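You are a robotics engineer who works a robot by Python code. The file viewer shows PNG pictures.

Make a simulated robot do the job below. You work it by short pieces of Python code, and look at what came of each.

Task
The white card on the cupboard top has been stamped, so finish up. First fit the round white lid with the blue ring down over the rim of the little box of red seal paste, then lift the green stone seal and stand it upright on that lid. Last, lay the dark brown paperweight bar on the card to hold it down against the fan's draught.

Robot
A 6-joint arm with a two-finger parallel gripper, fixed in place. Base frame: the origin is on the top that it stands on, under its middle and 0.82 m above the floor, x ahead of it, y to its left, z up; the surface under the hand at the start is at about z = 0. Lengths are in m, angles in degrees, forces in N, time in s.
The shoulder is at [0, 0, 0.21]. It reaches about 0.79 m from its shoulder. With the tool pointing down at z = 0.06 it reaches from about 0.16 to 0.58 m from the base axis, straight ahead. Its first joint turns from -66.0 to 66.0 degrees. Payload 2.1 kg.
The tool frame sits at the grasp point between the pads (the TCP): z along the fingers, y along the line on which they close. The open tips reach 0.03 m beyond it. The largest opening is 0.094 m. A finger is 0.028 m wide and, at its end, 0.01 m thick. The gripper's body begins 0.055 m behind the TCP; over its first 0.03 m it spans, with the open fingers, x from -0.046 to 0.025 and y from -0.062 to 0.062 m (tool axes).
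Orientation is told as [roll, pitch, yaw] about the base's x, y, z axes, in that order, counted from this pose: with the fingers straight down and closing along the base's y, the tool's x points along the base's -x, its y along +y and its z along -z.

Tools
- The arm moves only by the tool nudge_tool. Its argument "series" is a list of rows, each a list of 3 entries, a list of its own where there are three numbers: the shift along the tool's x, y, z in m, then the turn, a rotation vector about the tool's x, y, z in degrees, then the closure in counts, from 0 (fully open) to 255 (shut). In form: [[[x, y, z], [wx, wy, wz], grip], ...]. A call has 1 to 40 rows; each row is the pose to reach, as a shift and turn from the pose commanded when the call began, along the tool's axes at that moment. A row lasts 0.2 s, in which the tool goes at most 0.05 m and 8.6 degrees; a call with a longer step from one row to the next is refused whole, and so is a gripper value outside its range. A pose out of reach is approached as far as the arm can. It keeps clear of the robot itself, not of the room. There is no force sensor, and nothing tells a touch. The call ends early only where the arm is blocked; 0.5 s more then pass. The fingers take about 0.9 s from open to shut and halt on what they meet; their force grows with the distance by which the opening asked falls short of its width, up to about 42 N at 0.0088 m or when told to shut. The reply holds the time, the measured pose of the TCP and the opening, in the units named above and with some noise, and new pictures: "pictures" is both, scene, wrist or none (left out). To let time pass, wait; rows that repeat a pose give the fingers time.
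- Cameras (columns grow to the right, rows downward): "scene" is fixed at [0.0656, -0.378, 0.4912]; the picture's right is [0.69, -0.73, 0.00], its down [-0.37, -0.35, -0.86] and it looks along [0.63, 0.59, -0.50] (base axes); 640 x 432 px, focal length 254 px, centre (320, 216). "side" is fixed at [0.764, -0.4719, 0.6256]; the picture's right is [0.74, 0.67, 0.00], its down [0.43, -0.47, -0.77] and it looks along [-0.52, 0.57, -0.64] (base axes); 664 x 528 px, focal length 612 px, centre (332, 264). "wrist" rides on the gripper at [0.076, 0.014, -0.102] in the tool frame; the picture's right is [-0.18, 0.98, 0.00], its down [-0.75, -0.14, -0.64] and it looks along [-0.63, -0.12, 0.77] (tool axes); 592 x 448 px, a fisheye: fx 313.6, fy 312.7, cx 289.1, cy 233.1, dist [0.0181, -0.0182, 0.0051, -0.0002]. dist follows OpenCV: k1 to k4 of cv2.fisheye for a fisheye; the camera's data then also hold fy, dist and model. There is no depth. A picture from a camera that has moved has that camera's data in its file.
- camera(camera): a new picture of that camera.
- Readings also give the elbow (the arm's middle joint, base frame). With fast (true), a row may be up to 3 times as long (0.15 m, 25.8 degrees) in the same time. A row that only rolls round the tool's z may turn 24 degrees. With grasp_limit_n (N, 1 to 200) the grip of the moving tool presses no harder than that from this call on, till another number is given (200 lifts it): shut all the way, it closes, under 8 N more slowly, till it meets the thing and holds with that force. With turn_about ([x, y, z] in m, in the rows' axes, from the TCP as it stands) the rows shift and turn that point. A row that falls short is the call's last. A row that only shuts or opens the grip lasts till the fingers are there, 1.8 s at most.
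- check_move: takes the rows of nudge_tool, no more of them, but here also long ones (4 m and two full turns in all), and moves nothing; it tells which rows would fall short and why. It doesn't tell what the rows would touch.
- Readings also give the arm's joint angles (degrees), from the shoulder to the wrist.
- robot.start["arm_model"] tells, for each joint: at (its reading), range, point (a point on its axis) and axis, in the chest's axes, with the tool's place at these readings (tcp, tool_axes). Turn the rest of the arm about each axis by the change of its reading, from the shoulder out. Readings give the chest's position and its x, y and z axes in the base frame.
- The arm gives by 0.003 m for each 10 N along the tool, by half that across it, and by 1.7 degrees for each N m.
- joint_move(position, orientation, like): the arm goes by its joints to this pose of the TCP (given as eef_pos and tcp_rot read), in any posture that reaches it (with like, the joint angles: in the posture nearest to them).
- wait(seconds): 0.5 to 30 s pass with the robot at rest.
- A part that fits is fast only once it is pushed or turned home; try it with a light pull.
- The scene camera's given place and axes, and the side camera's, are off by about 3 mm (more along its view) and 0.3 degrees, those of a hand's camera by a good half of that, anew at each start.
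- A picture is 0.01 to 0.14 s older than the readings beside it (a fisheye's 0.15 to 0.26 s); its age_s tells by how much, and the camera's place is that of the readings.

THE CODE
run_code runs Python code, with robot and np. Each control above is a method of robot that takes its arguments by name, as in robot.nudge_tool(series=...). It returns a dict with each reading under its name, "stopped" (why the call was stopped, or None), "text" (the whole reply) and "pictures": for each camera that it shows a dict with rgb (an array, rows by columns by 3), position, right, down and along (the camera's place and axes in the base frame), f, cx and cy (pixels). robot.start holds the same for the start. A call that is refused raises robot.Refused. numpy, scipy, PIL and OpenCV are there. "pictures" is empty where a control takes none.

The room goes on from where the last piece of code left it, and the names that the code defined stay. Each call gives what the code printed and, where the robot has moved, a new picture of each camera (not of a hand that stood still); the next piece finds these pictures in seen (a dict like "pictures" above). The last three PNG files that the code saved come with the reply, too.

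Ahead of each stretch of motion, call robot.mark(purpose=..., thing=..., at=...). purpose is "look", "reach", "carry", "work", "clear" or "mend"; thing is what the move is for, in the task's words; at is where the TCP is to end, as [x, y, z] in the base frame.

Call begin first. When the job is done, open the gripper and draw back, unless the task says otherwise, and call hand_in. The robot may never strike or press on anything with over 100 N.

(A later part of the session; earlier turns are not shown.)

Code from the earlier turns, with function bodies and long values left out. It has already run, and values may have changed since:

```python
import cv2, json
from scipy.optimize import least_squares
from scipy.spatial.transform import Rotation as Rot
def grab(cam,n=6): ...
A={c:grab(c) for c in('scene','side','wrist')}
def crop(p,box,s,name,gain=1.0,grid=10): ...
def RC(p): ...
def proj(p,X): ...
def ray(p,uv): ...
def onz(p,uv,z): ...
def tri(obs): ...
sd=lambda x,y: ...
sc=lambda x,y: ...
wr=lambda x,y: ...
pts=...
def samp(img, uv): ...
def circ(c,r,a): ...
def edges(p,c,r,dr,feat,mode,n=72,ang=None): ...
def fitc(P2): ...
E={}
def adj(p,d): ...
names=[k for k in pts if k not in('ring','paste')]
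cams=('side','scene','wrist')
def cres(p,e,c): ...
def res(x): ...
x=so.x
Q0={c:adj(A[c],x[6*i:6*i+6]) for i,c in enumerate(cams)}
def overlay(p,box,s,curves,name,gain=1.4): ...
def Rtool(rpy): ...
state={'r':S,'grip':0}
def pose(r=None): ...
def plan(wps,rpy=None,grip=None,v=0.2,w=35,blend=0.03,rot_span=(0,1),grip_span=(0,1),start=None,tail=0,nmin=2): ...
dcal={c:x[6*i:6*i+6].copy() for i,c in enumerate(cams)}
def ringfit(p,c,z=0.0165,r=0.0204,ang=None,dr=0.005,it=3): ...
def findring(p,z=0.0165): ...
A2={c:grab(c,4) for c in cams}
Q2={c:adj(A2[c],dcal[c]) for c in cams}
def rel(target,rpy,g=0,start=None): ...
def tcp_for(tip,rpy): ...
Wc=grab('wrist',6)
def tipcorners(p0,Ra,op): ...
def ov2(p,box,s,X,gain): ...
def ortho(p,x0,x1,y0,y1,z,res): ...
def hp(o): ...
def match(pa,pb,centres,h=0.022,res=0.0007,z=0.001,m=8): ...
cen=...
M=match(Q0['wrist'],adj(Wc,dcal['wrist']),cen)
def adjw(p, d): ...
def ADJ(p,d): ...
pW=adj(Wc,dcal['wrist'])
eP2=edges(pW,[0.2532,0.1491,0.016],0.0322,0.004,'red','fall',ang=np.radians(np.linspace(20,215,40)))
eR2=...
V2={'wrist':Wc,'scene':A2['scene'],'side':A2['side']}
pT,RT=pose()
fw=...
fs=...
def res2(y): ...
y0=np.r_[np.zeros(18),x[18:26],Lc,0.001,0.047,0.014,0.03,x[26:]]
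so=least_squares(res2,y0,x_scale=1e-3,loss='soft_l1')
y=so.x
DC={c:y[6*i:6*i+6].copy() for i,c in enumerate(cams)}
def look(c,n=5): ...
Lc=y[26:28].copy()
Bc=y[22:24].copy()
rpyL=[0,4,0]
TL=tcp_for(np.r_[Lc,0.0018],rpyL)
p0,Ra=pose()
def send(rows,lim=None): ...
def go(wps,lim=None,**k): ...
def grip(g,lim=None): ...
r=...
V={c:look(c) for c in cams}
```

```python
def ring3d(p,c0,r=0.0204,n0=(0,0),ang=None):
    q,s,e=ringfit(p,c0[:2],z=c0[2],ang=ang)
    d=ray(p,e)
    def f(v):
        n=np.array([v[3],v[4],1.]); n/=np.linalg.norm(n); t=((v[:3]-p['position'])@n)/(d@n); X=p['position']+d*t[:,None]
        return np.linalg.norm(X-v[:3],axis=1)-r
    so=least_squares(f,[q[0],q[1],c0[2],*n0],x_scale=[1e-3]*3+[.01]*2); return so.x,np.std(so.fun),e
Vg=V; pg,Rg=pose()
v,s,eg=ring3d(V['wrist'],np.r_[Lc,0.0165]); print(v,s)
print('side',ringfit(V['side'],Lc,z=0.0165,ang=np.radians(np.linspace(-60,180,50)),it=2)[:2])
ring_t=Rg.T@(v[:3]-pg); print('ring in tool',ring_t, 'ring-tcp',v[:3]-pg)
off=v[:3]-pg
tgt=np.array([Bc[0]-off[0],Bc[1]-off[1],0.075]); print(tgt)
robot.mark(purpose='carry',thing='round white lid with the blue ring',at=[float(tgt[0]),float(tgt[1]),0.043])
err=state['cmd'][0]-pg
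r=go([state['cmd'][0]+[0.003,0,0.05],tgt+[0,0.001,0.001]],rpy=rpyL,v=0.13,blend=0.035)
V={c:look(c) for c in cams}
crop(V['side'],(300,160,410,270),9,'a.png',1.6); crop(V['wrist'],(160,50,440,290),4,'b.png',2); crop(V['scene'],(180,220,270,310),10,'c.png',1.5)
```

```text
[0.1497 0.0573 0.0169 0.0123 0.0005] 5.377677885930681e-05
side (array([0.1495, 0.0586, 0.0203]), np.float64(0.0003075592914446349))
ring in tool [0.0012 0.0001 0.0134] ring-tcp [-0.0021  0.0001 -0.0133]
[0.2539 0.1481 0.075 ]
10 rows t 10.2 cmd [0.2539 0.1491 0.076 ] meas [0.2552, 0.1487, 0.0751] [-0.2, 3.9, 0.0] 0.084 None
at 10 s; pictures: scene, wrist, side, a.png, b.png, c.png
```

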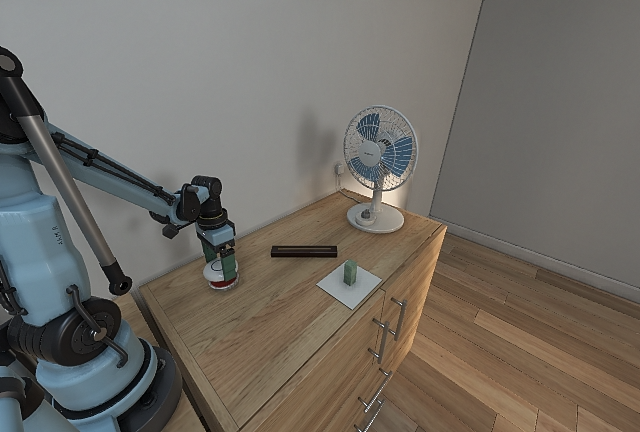

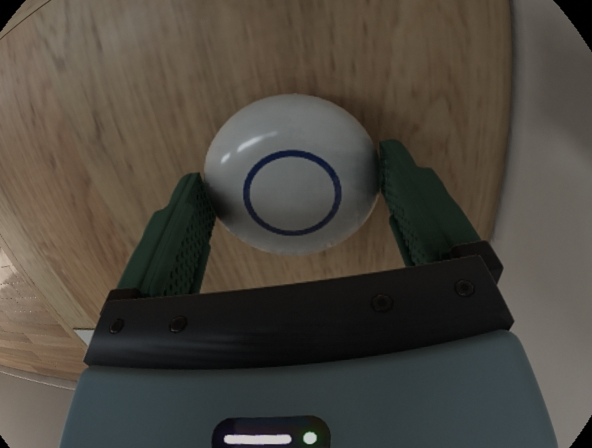

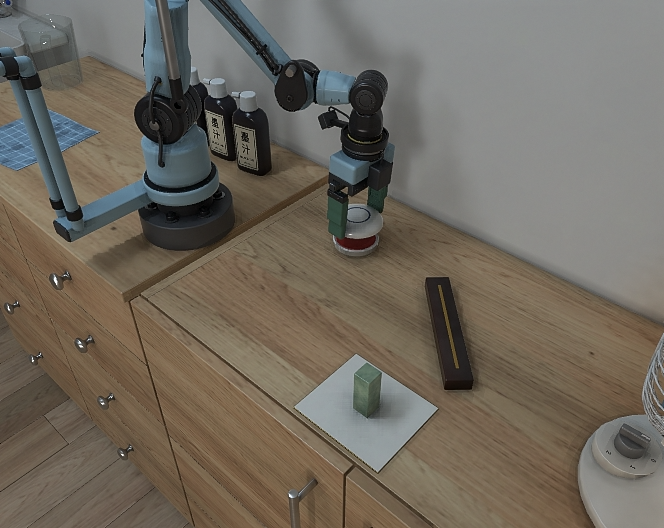

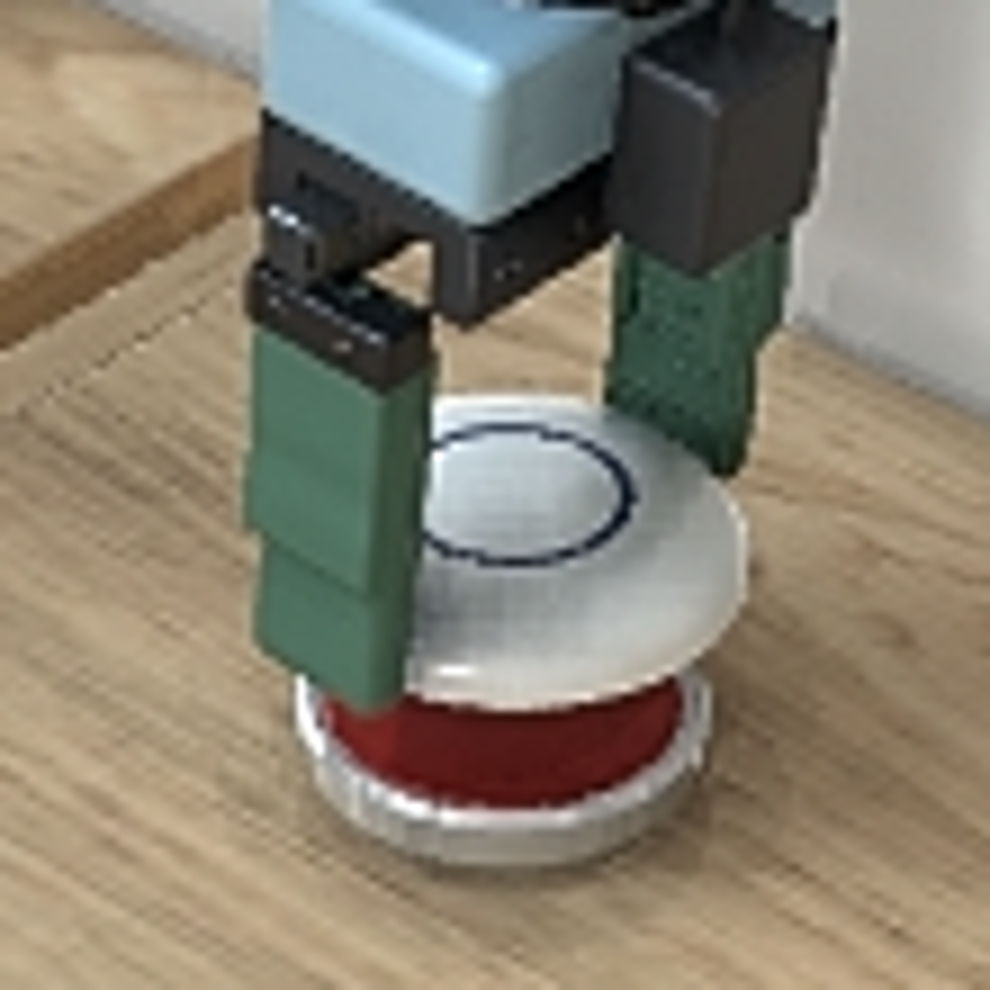

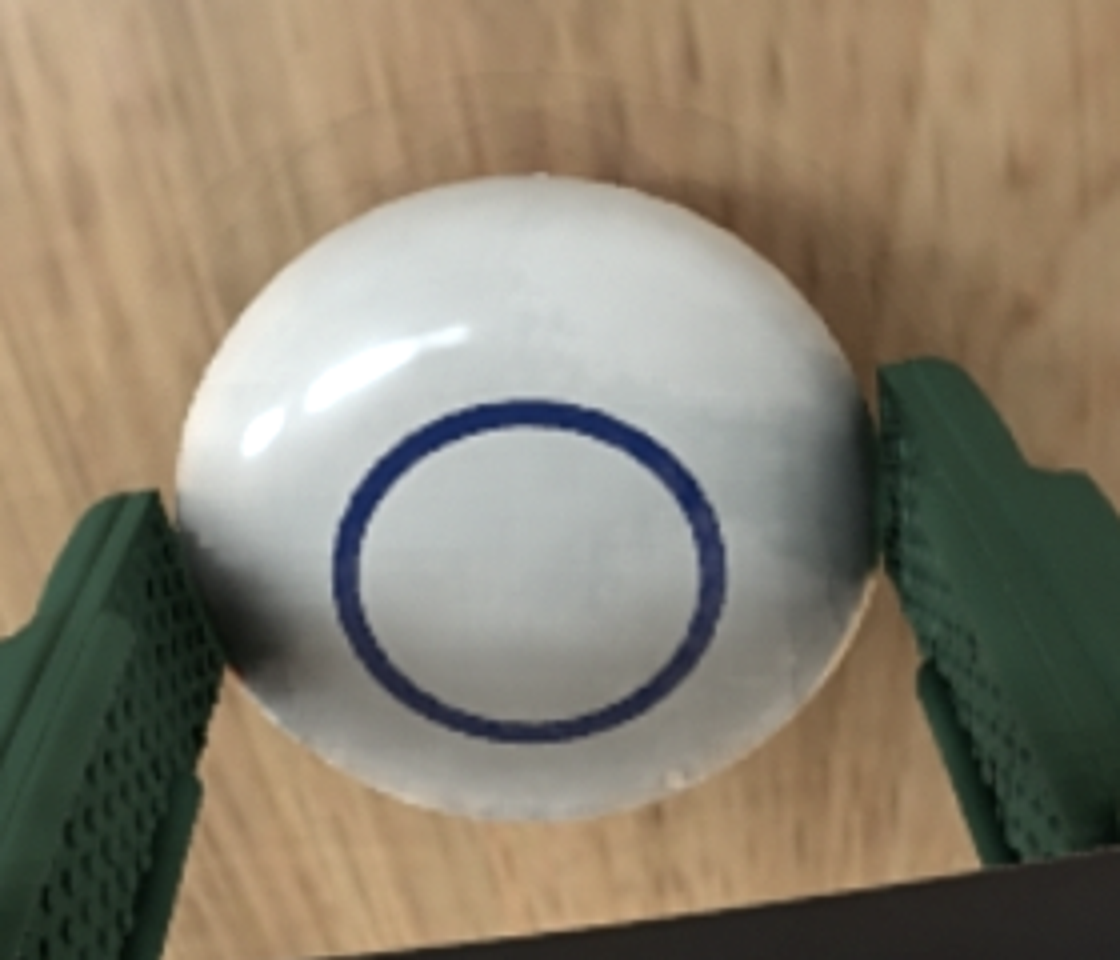

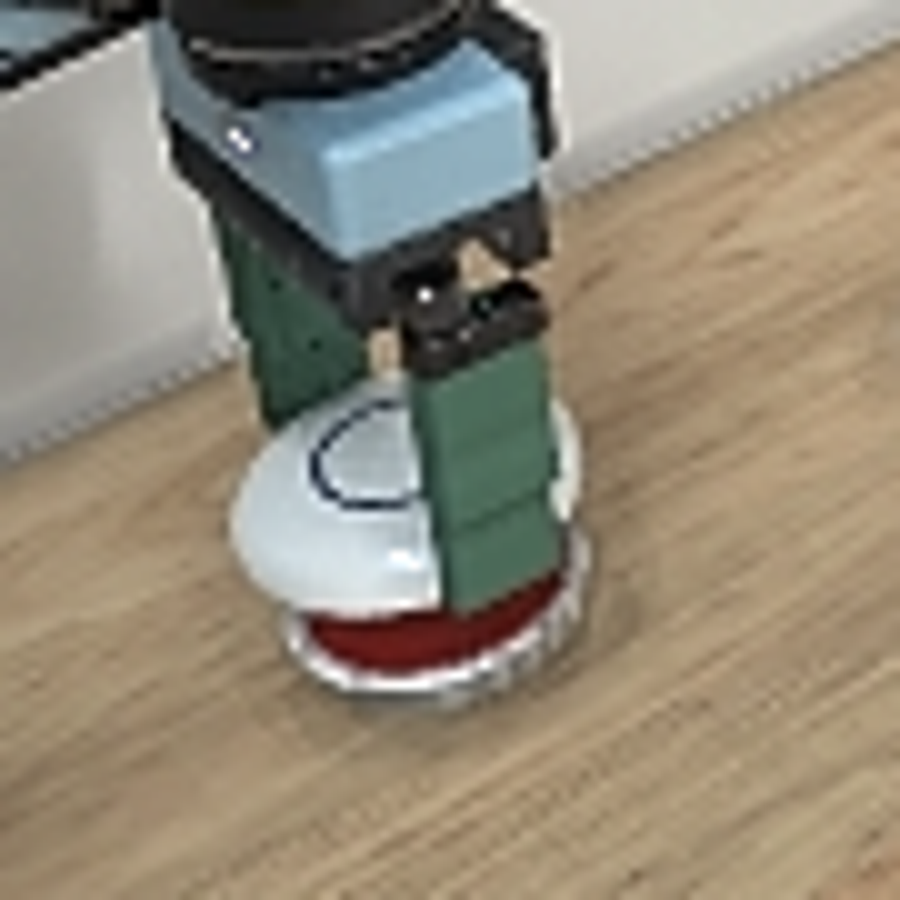

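```python
p0,Ra=pose(); cpred=p0+Ra@ring_t; print('pred',cpred)
v,s,e=ring3d(V['wrist'],cpred); print('wrist',v,s)
qs,ss,es=ringfit(V['side'],cpred,z=cpred[2],ang=np.radians(np.linspace(-75,140,50)),it=2); print('side',qs,ss)
qc,sc_,ec=ringfit(V['scene'],cpred,z=cpred[2],ang=np.radians(np.linspace(85,245,40)),it=1); print('scene',qc,sc_)
f=lambda c:np.r_[cres(V['side'],es,np.r_[c,0.0204]),cres(V['scene'],ec,np.r_[c,0.0204])]
print('stereo',least_squares(f,cpred,x_scale=1e-3,loss='soft_l1',f_scale=0.3).x)
# box: rim fits in the start pictures
W0={c:ADJ(A[c],DC[c]) for c in cams}
for c in cams:
    print(c,'paste',fitc(onz(W0[c],E[c,'paste'],0.0156)))
for z in(0.015,0.017):
    e=edges(W0['wrist'],[*Bc,z],0.0378,0.003,'B','fall'); print('rim w0',z,fitc(onz(W0['wrist'],e,z)))
    pw=ADJ(Wc,DC['wrist']); e=edges(pw,[*Bc,z],0.0378,0.003,'B','fall',ang=np.radians(np.linspace(25,170,30))); print('rim w1',z,fitc(onz(pw,e,z)))
e=edges(V['side'],[*Bc,0.0156],0.0322,0.004,'red','fall',ang=np.radians(np.linspace(-120,20,30))); print('paste now side',np.mean(cres(V['side'],e,np.r_[Bc,0.0156,0.0322])),fitc(onz(V['side'],e,0.0156)))
Mm=match(W0['wrist'],V['wrist'],[(0.2,0.1),(0.195,0.14),(0.2,0.2),(0.23,0.22),(0.19,0.23),(0.29,0.04),(0.2,-0.04),(0.24,-0.04)],h=0.015,z=0.0007)
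for m in Mm: print(m[2],m[3],round(float(m[4]),2))
```

```text
pred [0.2531 0.1488 0.0618]
wrist [0.2535 0.1491 0.0598 0.0145 0.0014] 4.960054971654142e-05
side [0.2527 0.1476 0.0207] 0.00031084212447819666
scene [0.2519 0.1473 0.021 ] 0.0003901243408818206
stereo [0.2517 0.1493 0.0604]
side paste (array([0.2519, 0.1482, 0.0321]), np.float64(0.00019918390480023053))
scene paste (array([0.2519, 0.1481, 0.0316]), np.float64(0.00024953367170495465))
wrist paste (array([0.2519, 0.1481, 0.0322]), np.float64(0.0001196360963735787))
rim w0 0.015 (array([0.2518, 0.1479, 0.0378]), np.float64(0.00022585441203209559))
rim w1 0.015 (array([0.2519, 0.148 , 0.0381]), np.float64(0.00016258480237726268))
rim w0 0.017 (array([0.2515, 0.1471, 0.0376]), np.float64(0.00023047982238937257))
rim w1 0.017 (array([0.2506, 0.1468, 0.0376]), np.float64(0.00015790375677906263))
paste now side -0.27225008962811376 (array([0.2518, 0.148 , 0.0327]), np.float64(0.00024534546867588933))
(0.23, 0.22) [ 0.0016 -0.0003] 0.84
(0.2, -0.04) [0.0018 0.0004] 0.95
(0.24, -0.04) [0.0022 0.0008] 0.97
at 10 s; pictures: none, as the robot has not moved
```

```python
def lidnow(V):
    p0,Ra=pose(); cp=p0+Ra@ring_t+[-0.001,0,-0.001]
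    v,s,e=ring3d(V['wrist'],cp)
    qs,ss,es=ringfit(V['side'],cp,z=cp[2],ang=np.radians(np.linspace(-75,140,50)),it=2)
    qc,sc_,ec=ringfit(V['scene'],cp,z=cp[2],ang=np.radians(np.linspace(85,245,40)),it=1)
    f=lambda c:np.r_[cres(V['side'],es,np.r_[c,0.0204]),cres(V['scene'],ec,np.r_[c,0.0204])]
    st=least_squares(f,cp,x_scale=1e-3,loss='soft_l1',f_scale=0.3).x
    print('wrist',v,'in tool',Ra.T@(v[:3]-p0),'stereo',st)
    for m in match(W0['wrist'],V['wrist'],[(0.195,0.09),(0.185,0.14),(0.2,0.21),(0.23,0.23),(0.2,0.0),(0.2,-0.04),(0.24,-0.04)],h=0.015,z=0.0007): print(' grain',m[2],m[3],round(float(m[4]),2))
r=go([state['cmd'][0]+[0.0002,-0.0007,-0.0235]],v=0.045)
V={c:look(c) for c in cams}; lidnow(V)
crop(V['side'],(315,190,400,270),12,'a.png',1.6); crop(V['scene'],(190,240,260,305),14,'c.png',1.5)
```

```text
4 rows t 11.4 cmd [0.2541 0.1484 0.0525] meas [0.2543, 0.1476, 0.0522] [-0.2, 4.0, 0.0] 0.084 None
wrist [0.2518 0.1475 0.0377 0.0147 0.0027] in tool [ 0.0015 -0.      0.0147] stereo [0.2521 0.1474 0.0374]
 grain (0.23, 0.23) [-0.0001 -0.0006] 0.95
 grain (0.24, -0.04) [-0.0003  0.    ] 0.96
at 11 s; pictures: scene, wrist, side, a.png, c.png
```

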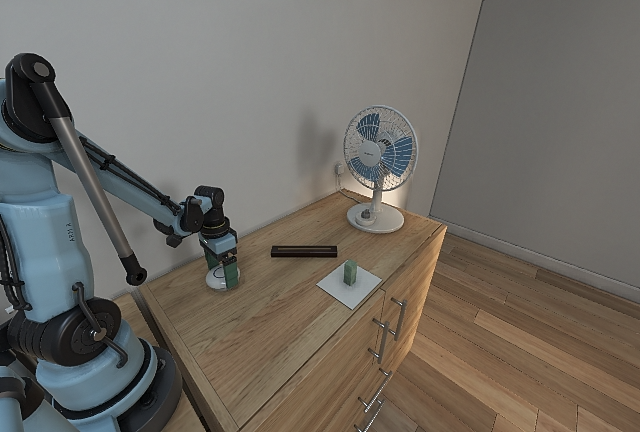

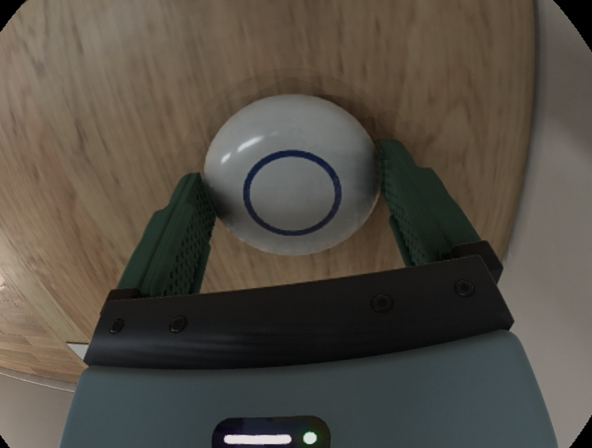

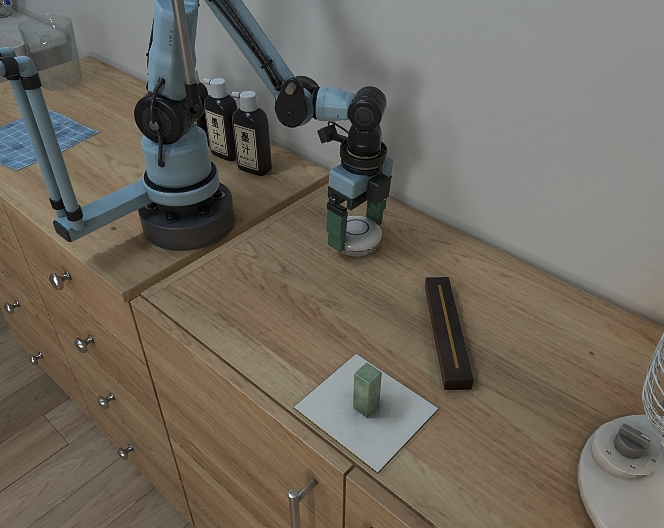

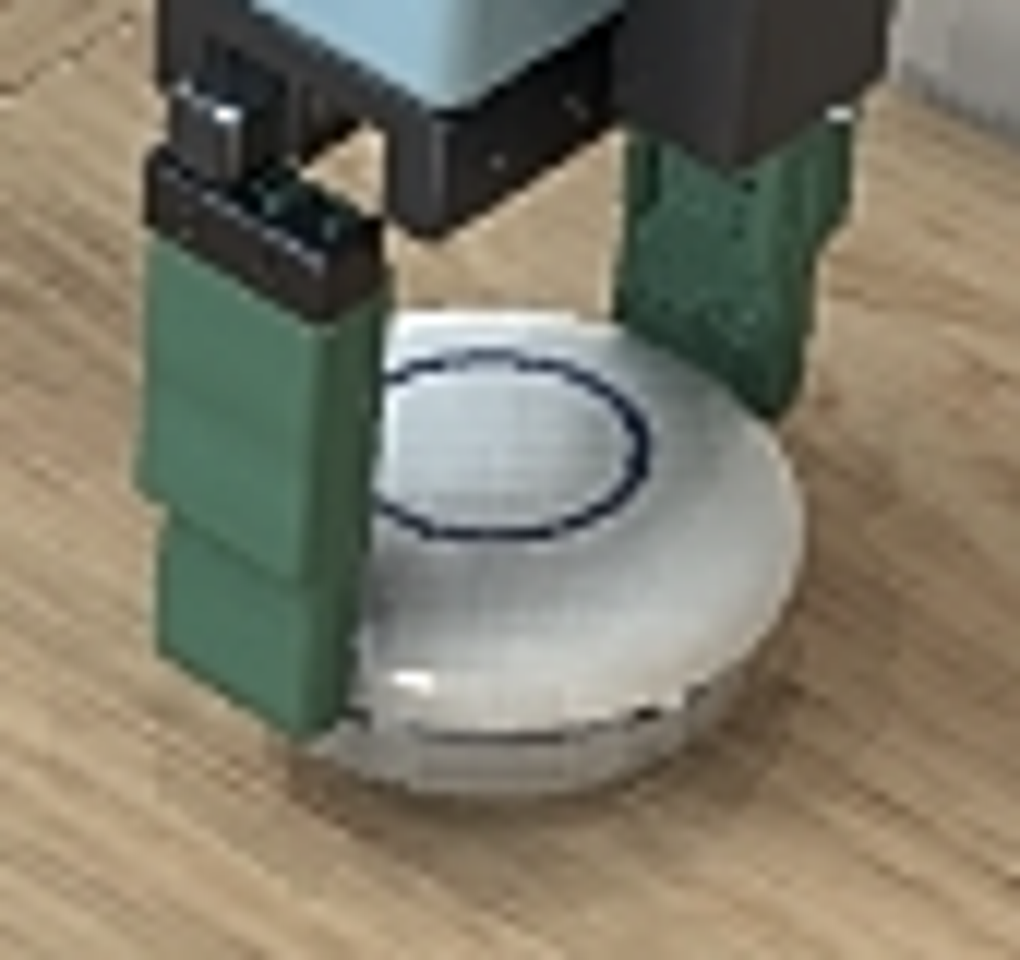

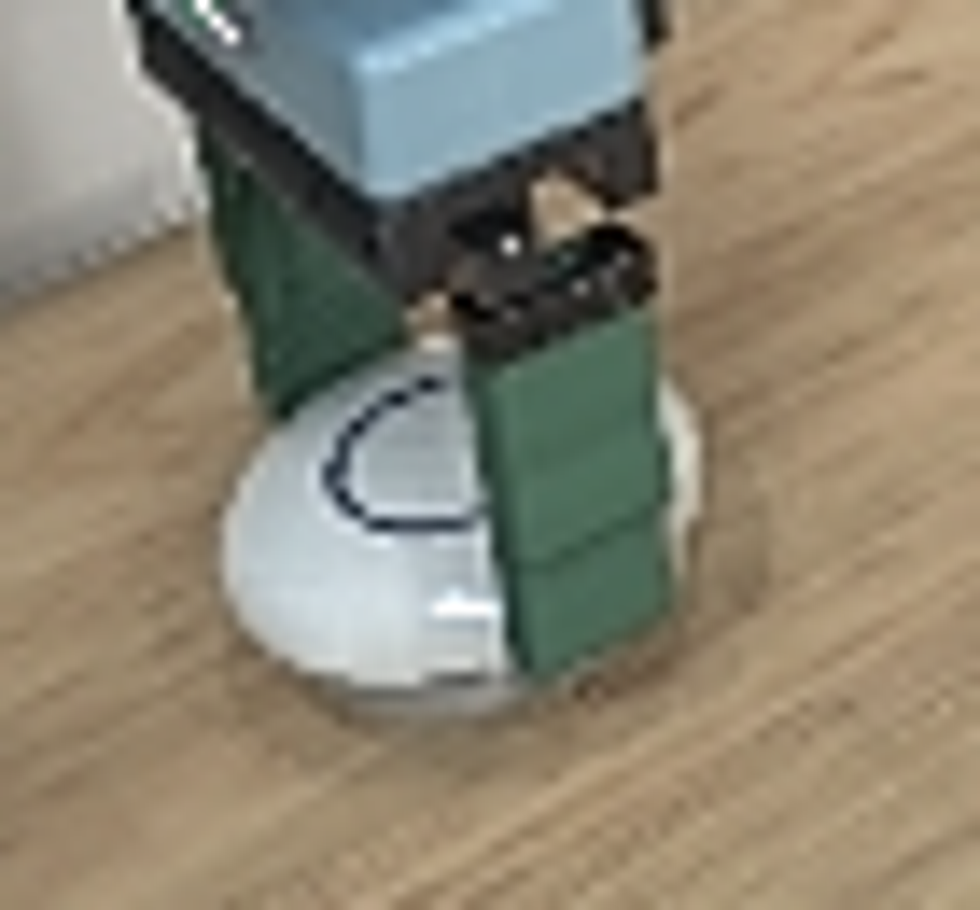

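```python
robot.mark(purpose='work',thing='round white lid, down over the rim of the box of red seal paste',at=[0.2543,0.1481,0.040])
r=go([state['cmd'][0]+[0.0,0.0005,-0.0125]],v=0.02)
V={c:look(c) for c in cams}; lidnow(V)
crop(V['side'],(315,190,400,270),12,'a.png',1.6); crop(V['scene'],(190,240,260,305),14,'c.png',1.5)
```

```text
5 rows t 12.6 cmd [0.2541 0.1489 0.04  ] meas [0.2542, 0.1484, 0.0403] [-0.2, 4.0, -0.1] 0.084 None
wrist [0.2523 0.1467 0.0255 0.0131 0.0011] in tool [ 0.0008 -0.0016  0.0149] stereo [0.2522 0.1478 0.0259]
 grain (0.23, 0.23) [ 0.0002 -0.0019] 0.91
 grain (0.24, -0.04) [-0.0005  0.0012] 0.94
at 13 s; pictures: scene, wrist, side, a.png, c.png
```

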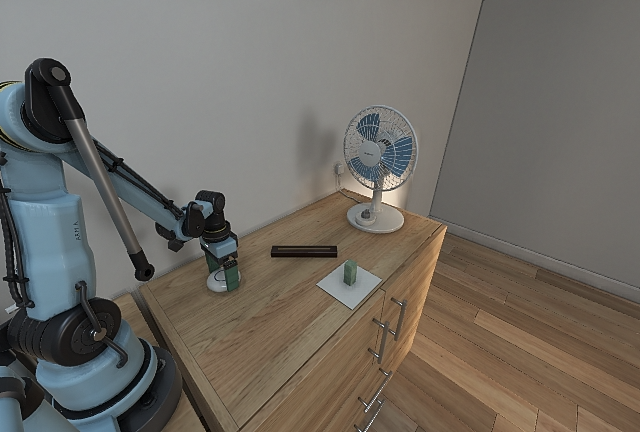

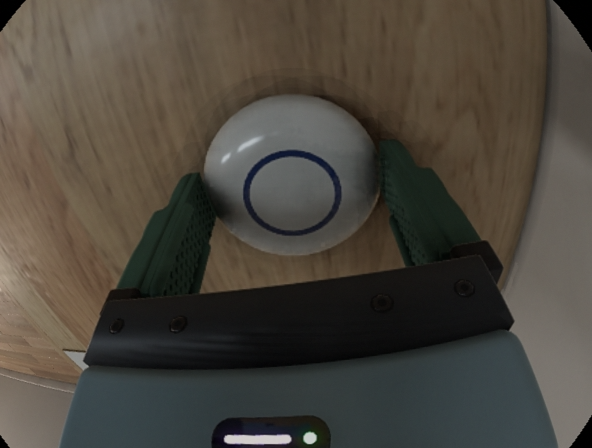

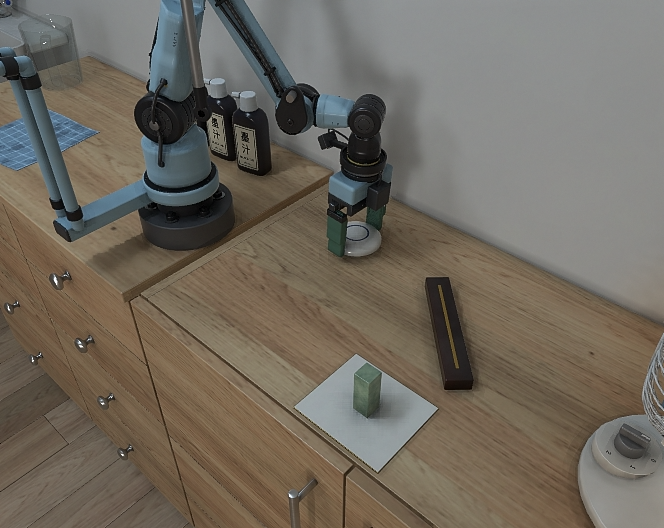

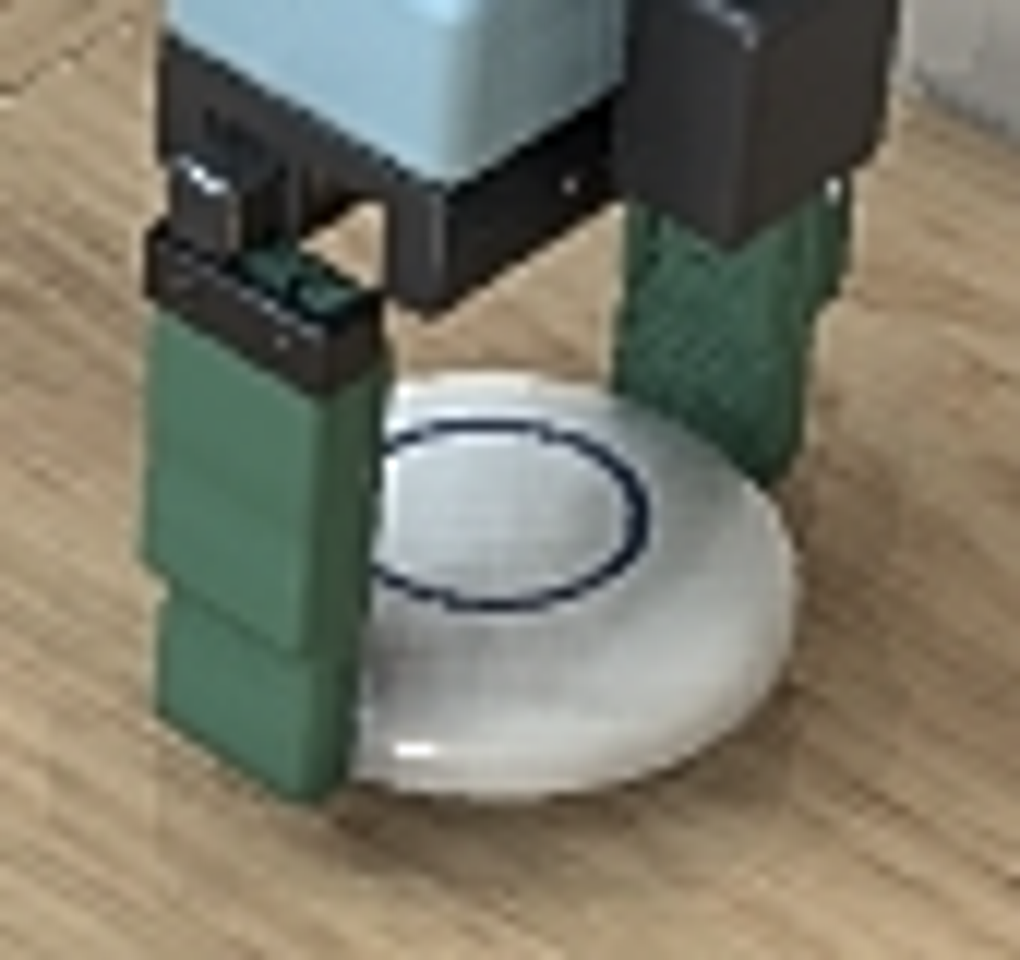

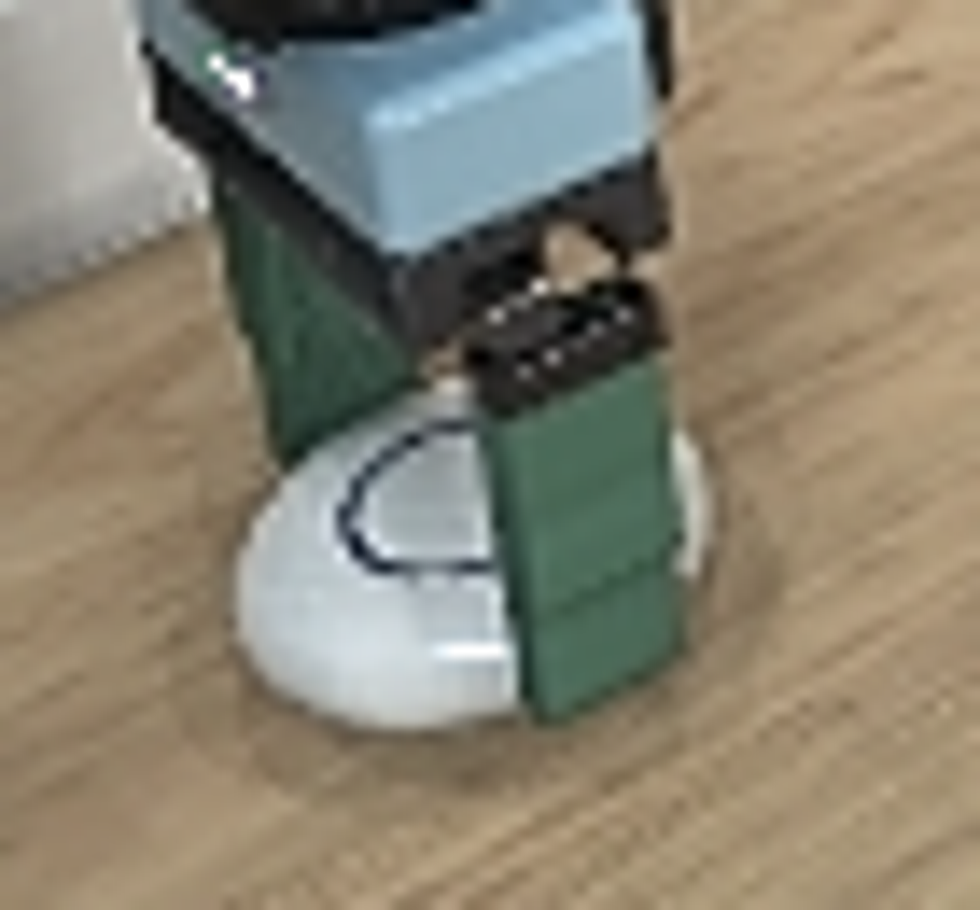

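```python
r=go([state['cmd'][0]+[0.0,0.0,-0.005]],v=0.012,tail=1)
V={c:look(c) for c in cams}; lidnow(V)
crop(V['side'],(315,190,400,270),12,'a.png',1.6); crop(V['scene'],(190,240,260,305),14,'c.png',1.5)
```

```text
5 rows t 13.7 cmd [0.2541 0.1489 0.035 ] meas [0.2553, 0.1479, 0.0389] [-0.4, 3.9, 0.0] 0.0843 None
wrist [ 0.2533  0.1485  0.0246  0.0112 -0.0009] in tool [0.001  0.0007 0.0144] stereo [0.252  0.148  0.0256]
 grain (0.23, 0.23) [0.0016 0.0002] 0.9
 grain (0.24, -0.04) [0.0009 0.0022] 0.94
at 14 s; pictures: scene, wrist, side, a.png, c.png
```

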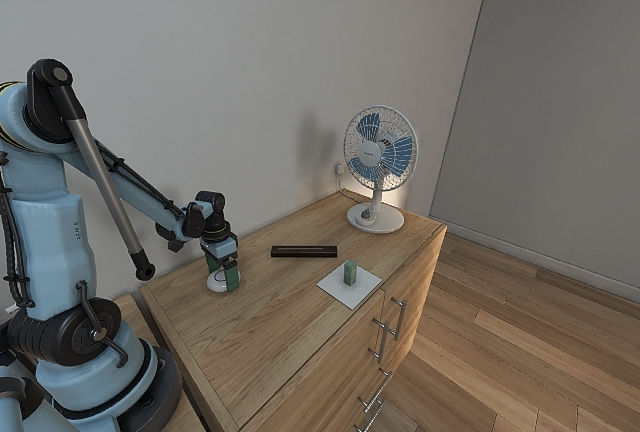

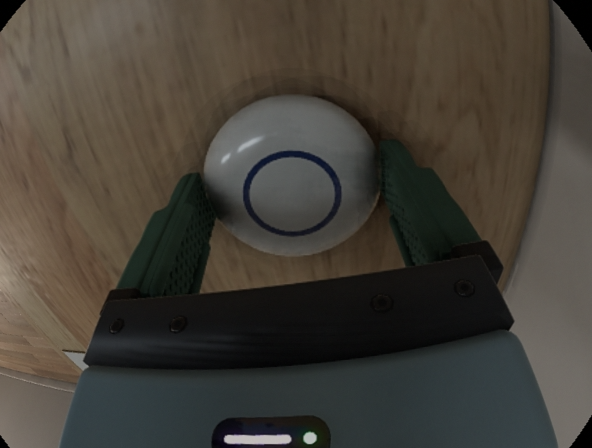

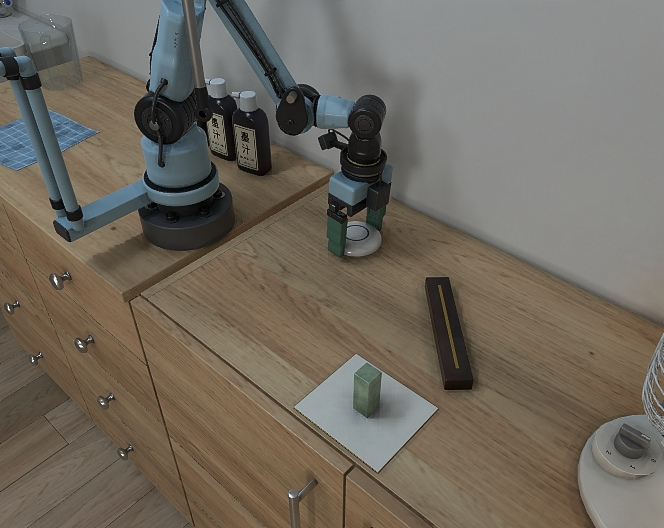

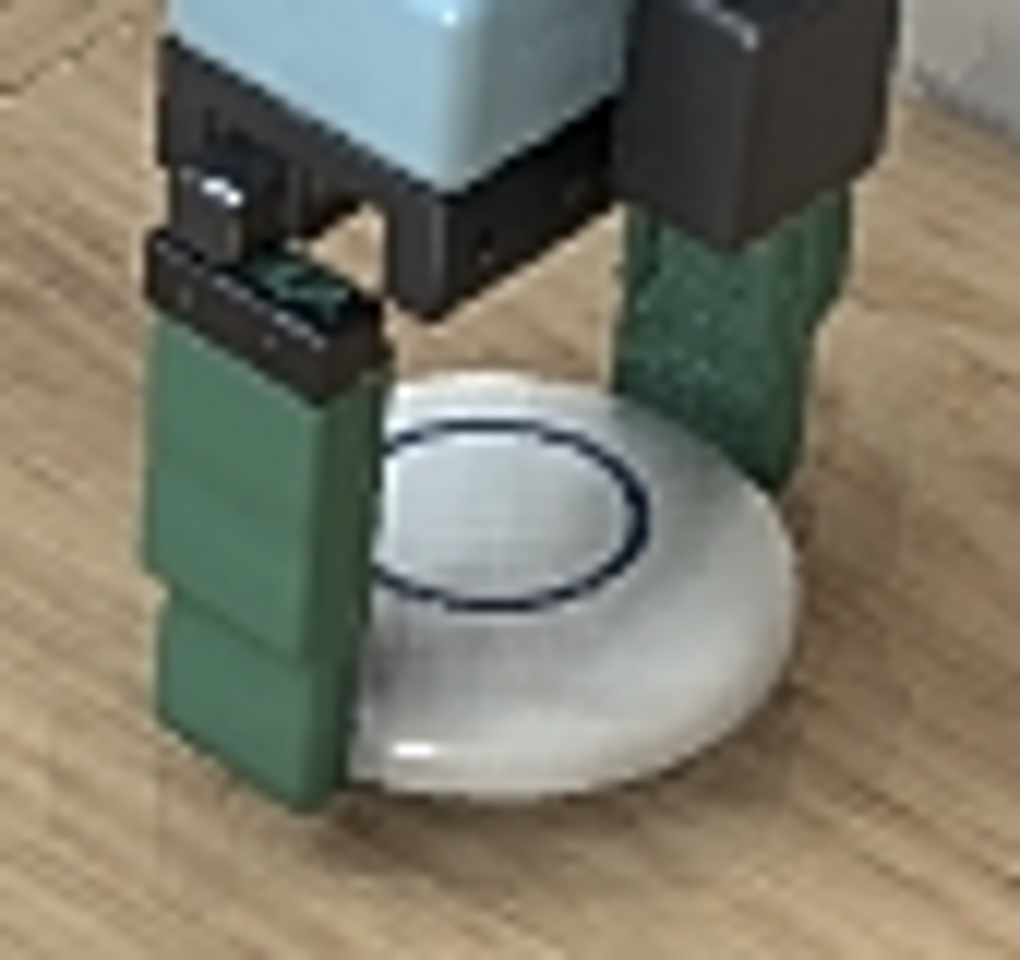

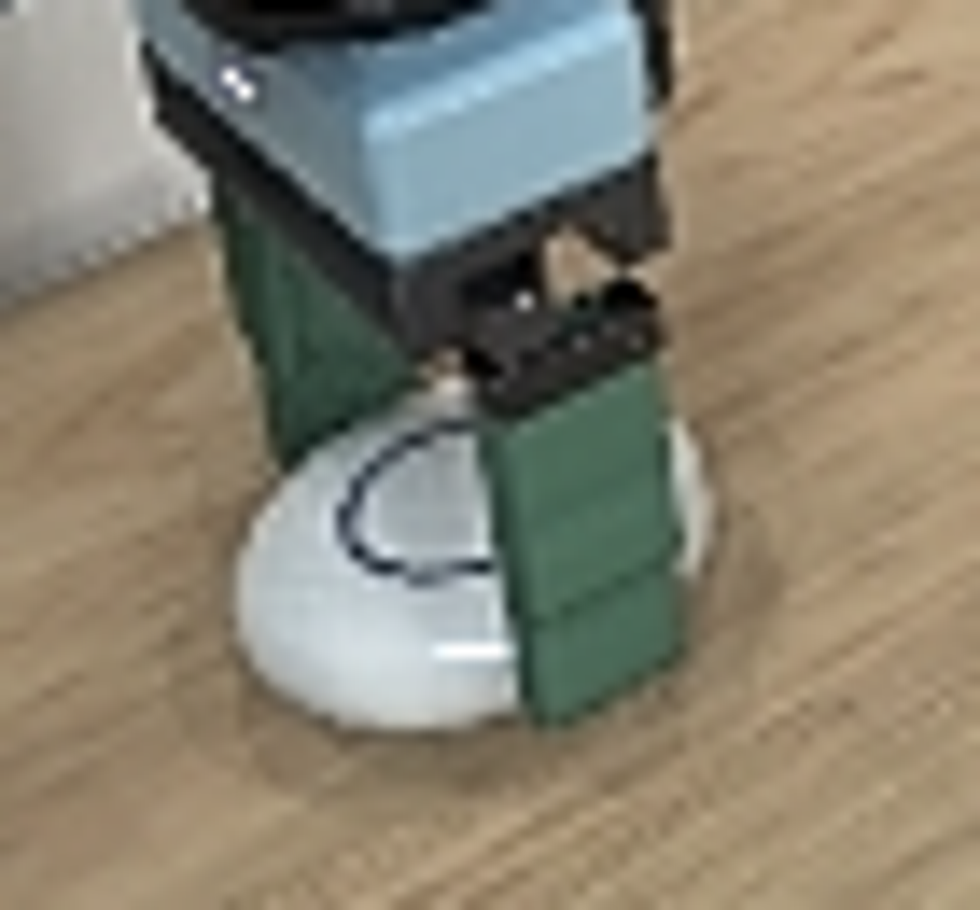

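```python
robot.mark(purpose='clear',thing='round white lid with the blue ring',at=[0.2541,0.1489,0.039])
Rc=state['cmd'][1]; up=list(map(float,Rc.T@np.array([0,0,0.0038])))
r=send([[up,[0,0,0],255],[up,[0,0,0],0]])
Sc=np.array([0.4767,-0.0941])
if r['opening']>0.092:
    robot.mark(purpose='reach',thing='green stone seal',at=[0.4767,-0.0941,0.054])
    c=state['cmd'][0]
    r=go([c+[0,0,0.085],[Sc[0]-0.005,Sc[1]+0.005,0.145],[Sc[0],Sc[1],0.112]],rpy=[0,0,-1],grip=100,v=0.22,blend=0.05,rot_span=(0.25,0.85),grip_span=(0.35,0.8),tail=1)
V={c:look(c) for c in cams}
crop(V['side'],(315,200,400,270),12,'a.png',1.6); crop(V['wrist'],(160,50,440,290),4,'b.png',1.6); crop(V['side'],(280,260,460,480),5,'c.png',1.4)
q,s,e1=ringfit(V['side'],Bc,z=0.0256); print(q,s); q,s,e2=ringfit(V['scene'],Bc,z=0.0256); print(q,s)
```

```text
2 rows t 14.6 cmd [0.2541 0.1489 0.0388] meas [0.2552, 0.1488, 0.0378] [0.0, 4.2, 0.0] 0.094 None
16 rows t 18.5 cmd [ 0.4767 -0.0941  0.112 ] meas [0.4765, -0.0959, 0.1115] [0.0, -0.1, -1.0] 0.0614 None
[0.2521 0.151  0.0192] 0.003435108847679381
[0.2518 0.1484 0.0204] 0.0006673503385539794
at 19 s; pictures: scene, wrist, side, a.png, b.png, c.png
```

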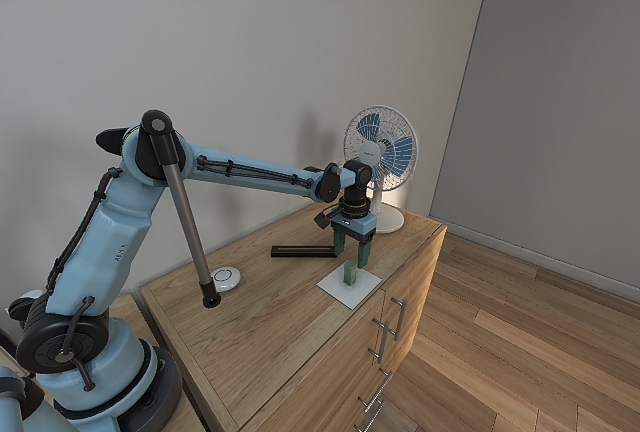

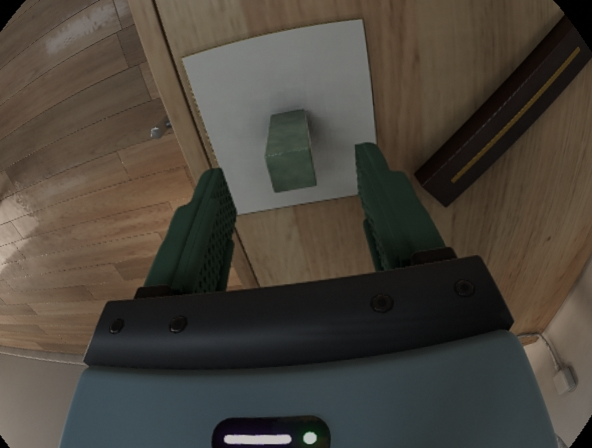

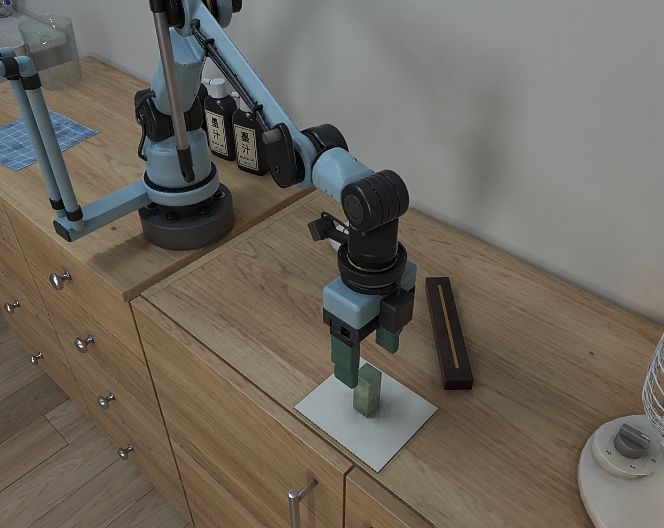

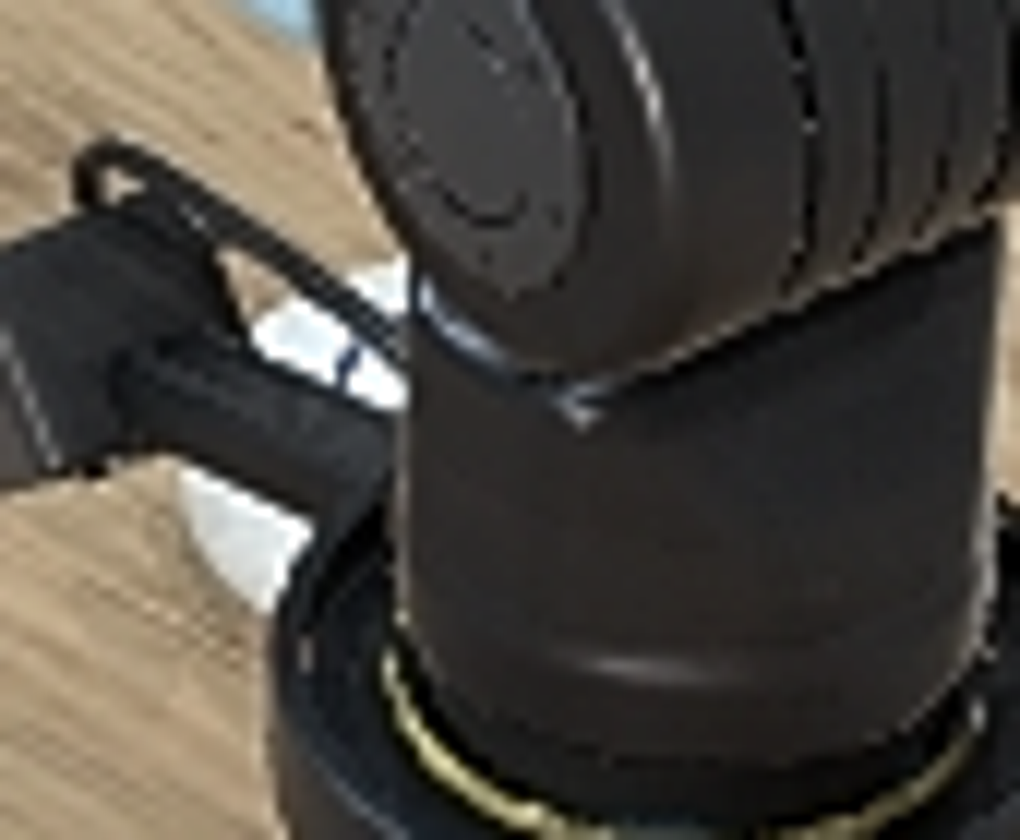

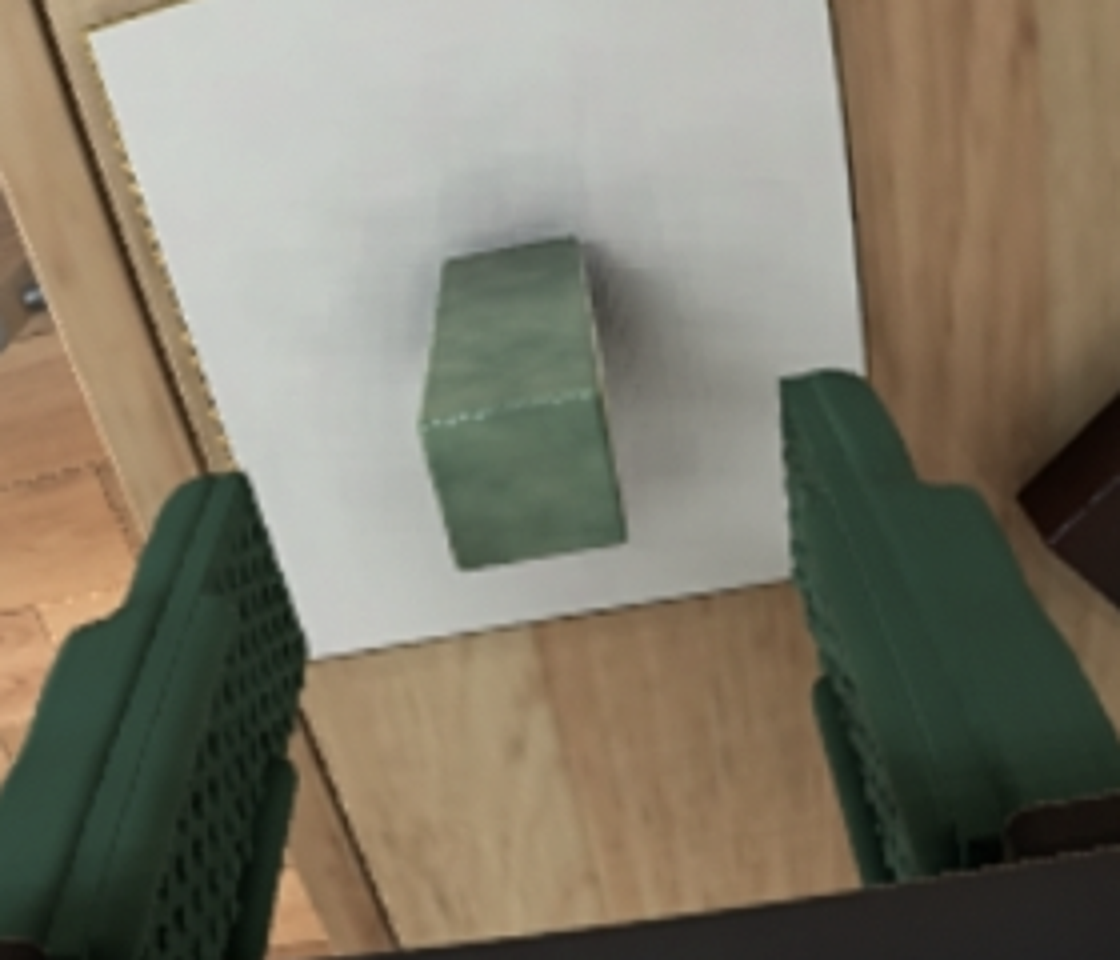

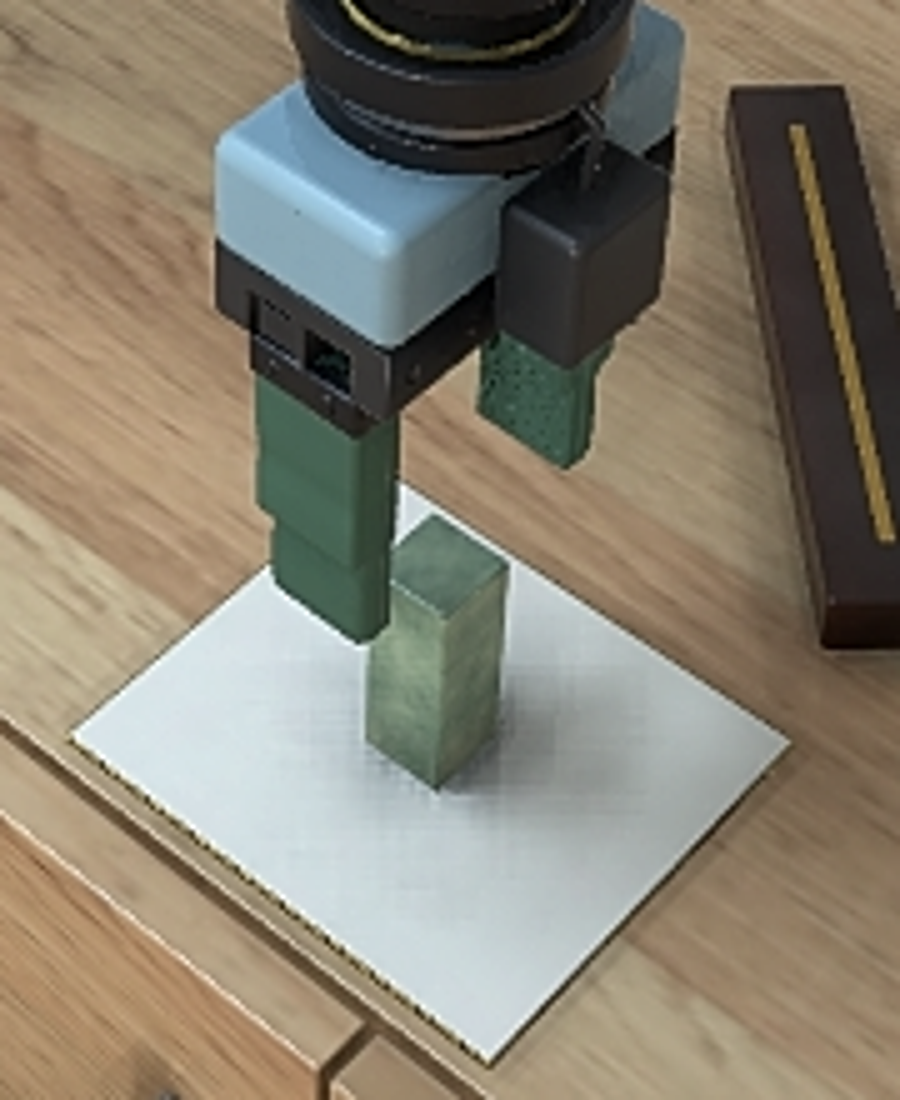

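```python
w4=lambda x,y:np.array([160+x/4,50+y/4])
top=onz(V['wrist'],np.array([w4(419,428),w4(602,392),w4(629,541),w4(459,573)]),0.067); print(top,top.mean(0))
print(np.degrees(np.arctan2(*(top[3]-top[0])[1::-1])),np.degrees(np.arctan2(*(top[2]-top[1])[1::-1])),np.degrees(np.arctan2(*(top[1]-top[0])[1::-1])),np.degrees(np.arctan2(*(top[2]-top[3])[1::-1])))
print(onz(V['wrist'],np.array([w4(443,260),w4(577,235)]),0.002))
print('card',onz(V['wrist'],np.array([w4(88,35),w4(306,660)]),0.002))
print('side top',onz(V['side'],np.array([sd(436,513),sd(371,569),sd(444,615),sd(510,563)]),0.067).mean(0))
Vseal=V
crop(V['wrist'],(400,0,592,220),5,'a.png',2.0)
```

```text
[[ 0.4683 -0.1073  0.067 ]
 [ 0.468  -0.0837  0.067 ]
 [ 0.4904 -0.0838  0.067 ]
 [ 0.4909 -0.1073  0.067 ]] [ 0.4794 -0.0956  0.067 ]
0.022886681307515908 -0.18875881817703563 90.66727280541434 91.01290657854982
[[ 0.467  -0.1072  0.002 ]
 [ 0.4672 -0.0838  0.002 ]]
card [[ 0.4124 -0.155   0.002 ]
 [ 0.5448 -0.1553  0.002 ]]
side top [ 0.4767 -0.0939  0.067 ]
at 19 s; pictures: a.png
```

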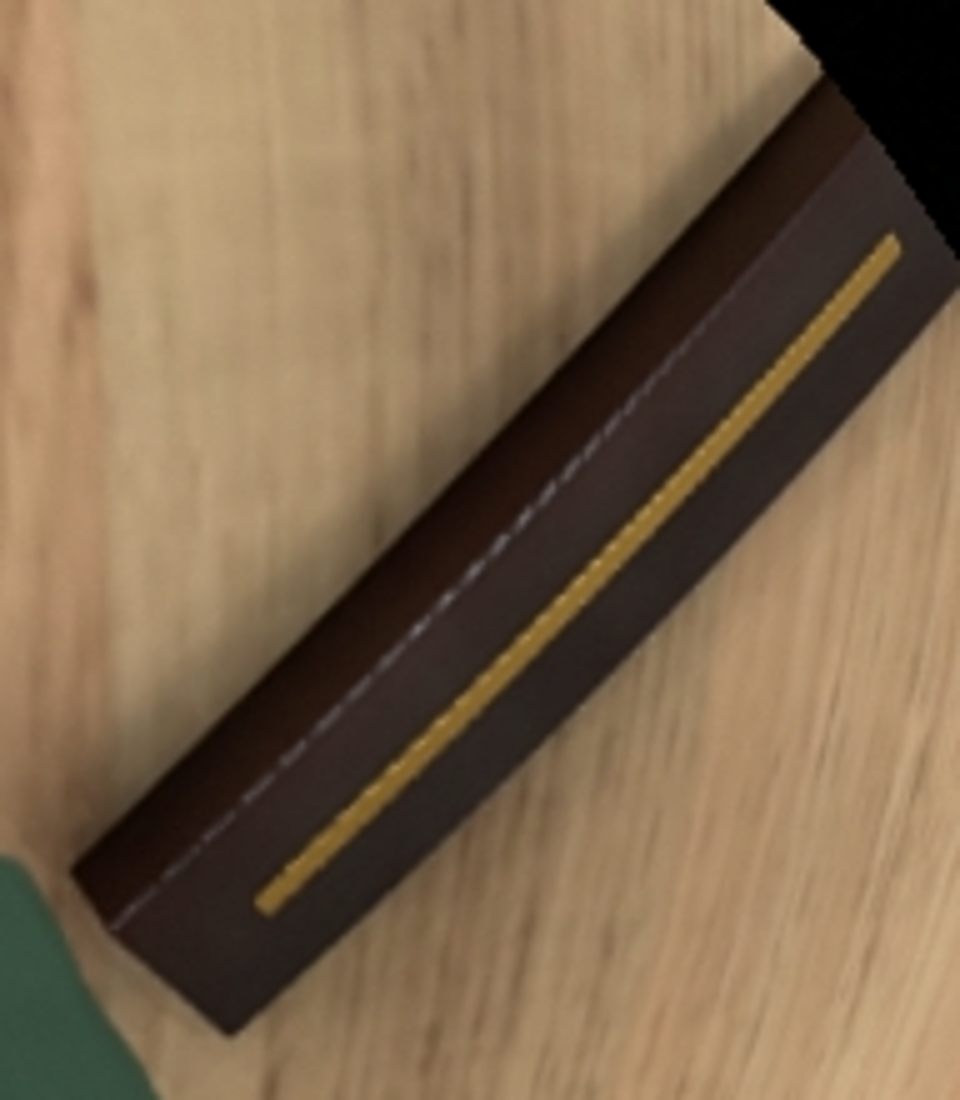

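```python
c=state['cmd'][0]
r=go([[c[0]+0.002,c[1]+0.0004,0.054]],rpy=[0,0,0.3],grip=130,v=0.09)
r=grip(255,lim=20)
V={c:look(c) for c in cams}
crop(V['wrist'],(160,50,440,330),4,'b.png',1.6); crop(V['side'],(280,300,460,480),5,'c.png',1.4)
```

```text
5 rows t 20.4 cmd [ 0.4787 -0.0937  0.054 ] meas [0.4787, -0.096, 0.0532] [-0.2, -0.3, 0.2] 0.0503 None
1 rows t 22.1 cmd [ 0.4787 -0.0937  0.054 ] meas [0.4787, -0.0962, 0.0531] [-0.2, -0.3, 0.2] 0.0279 None
at 22 s; pictures: scene, wrist, side, b.png, c.png
```

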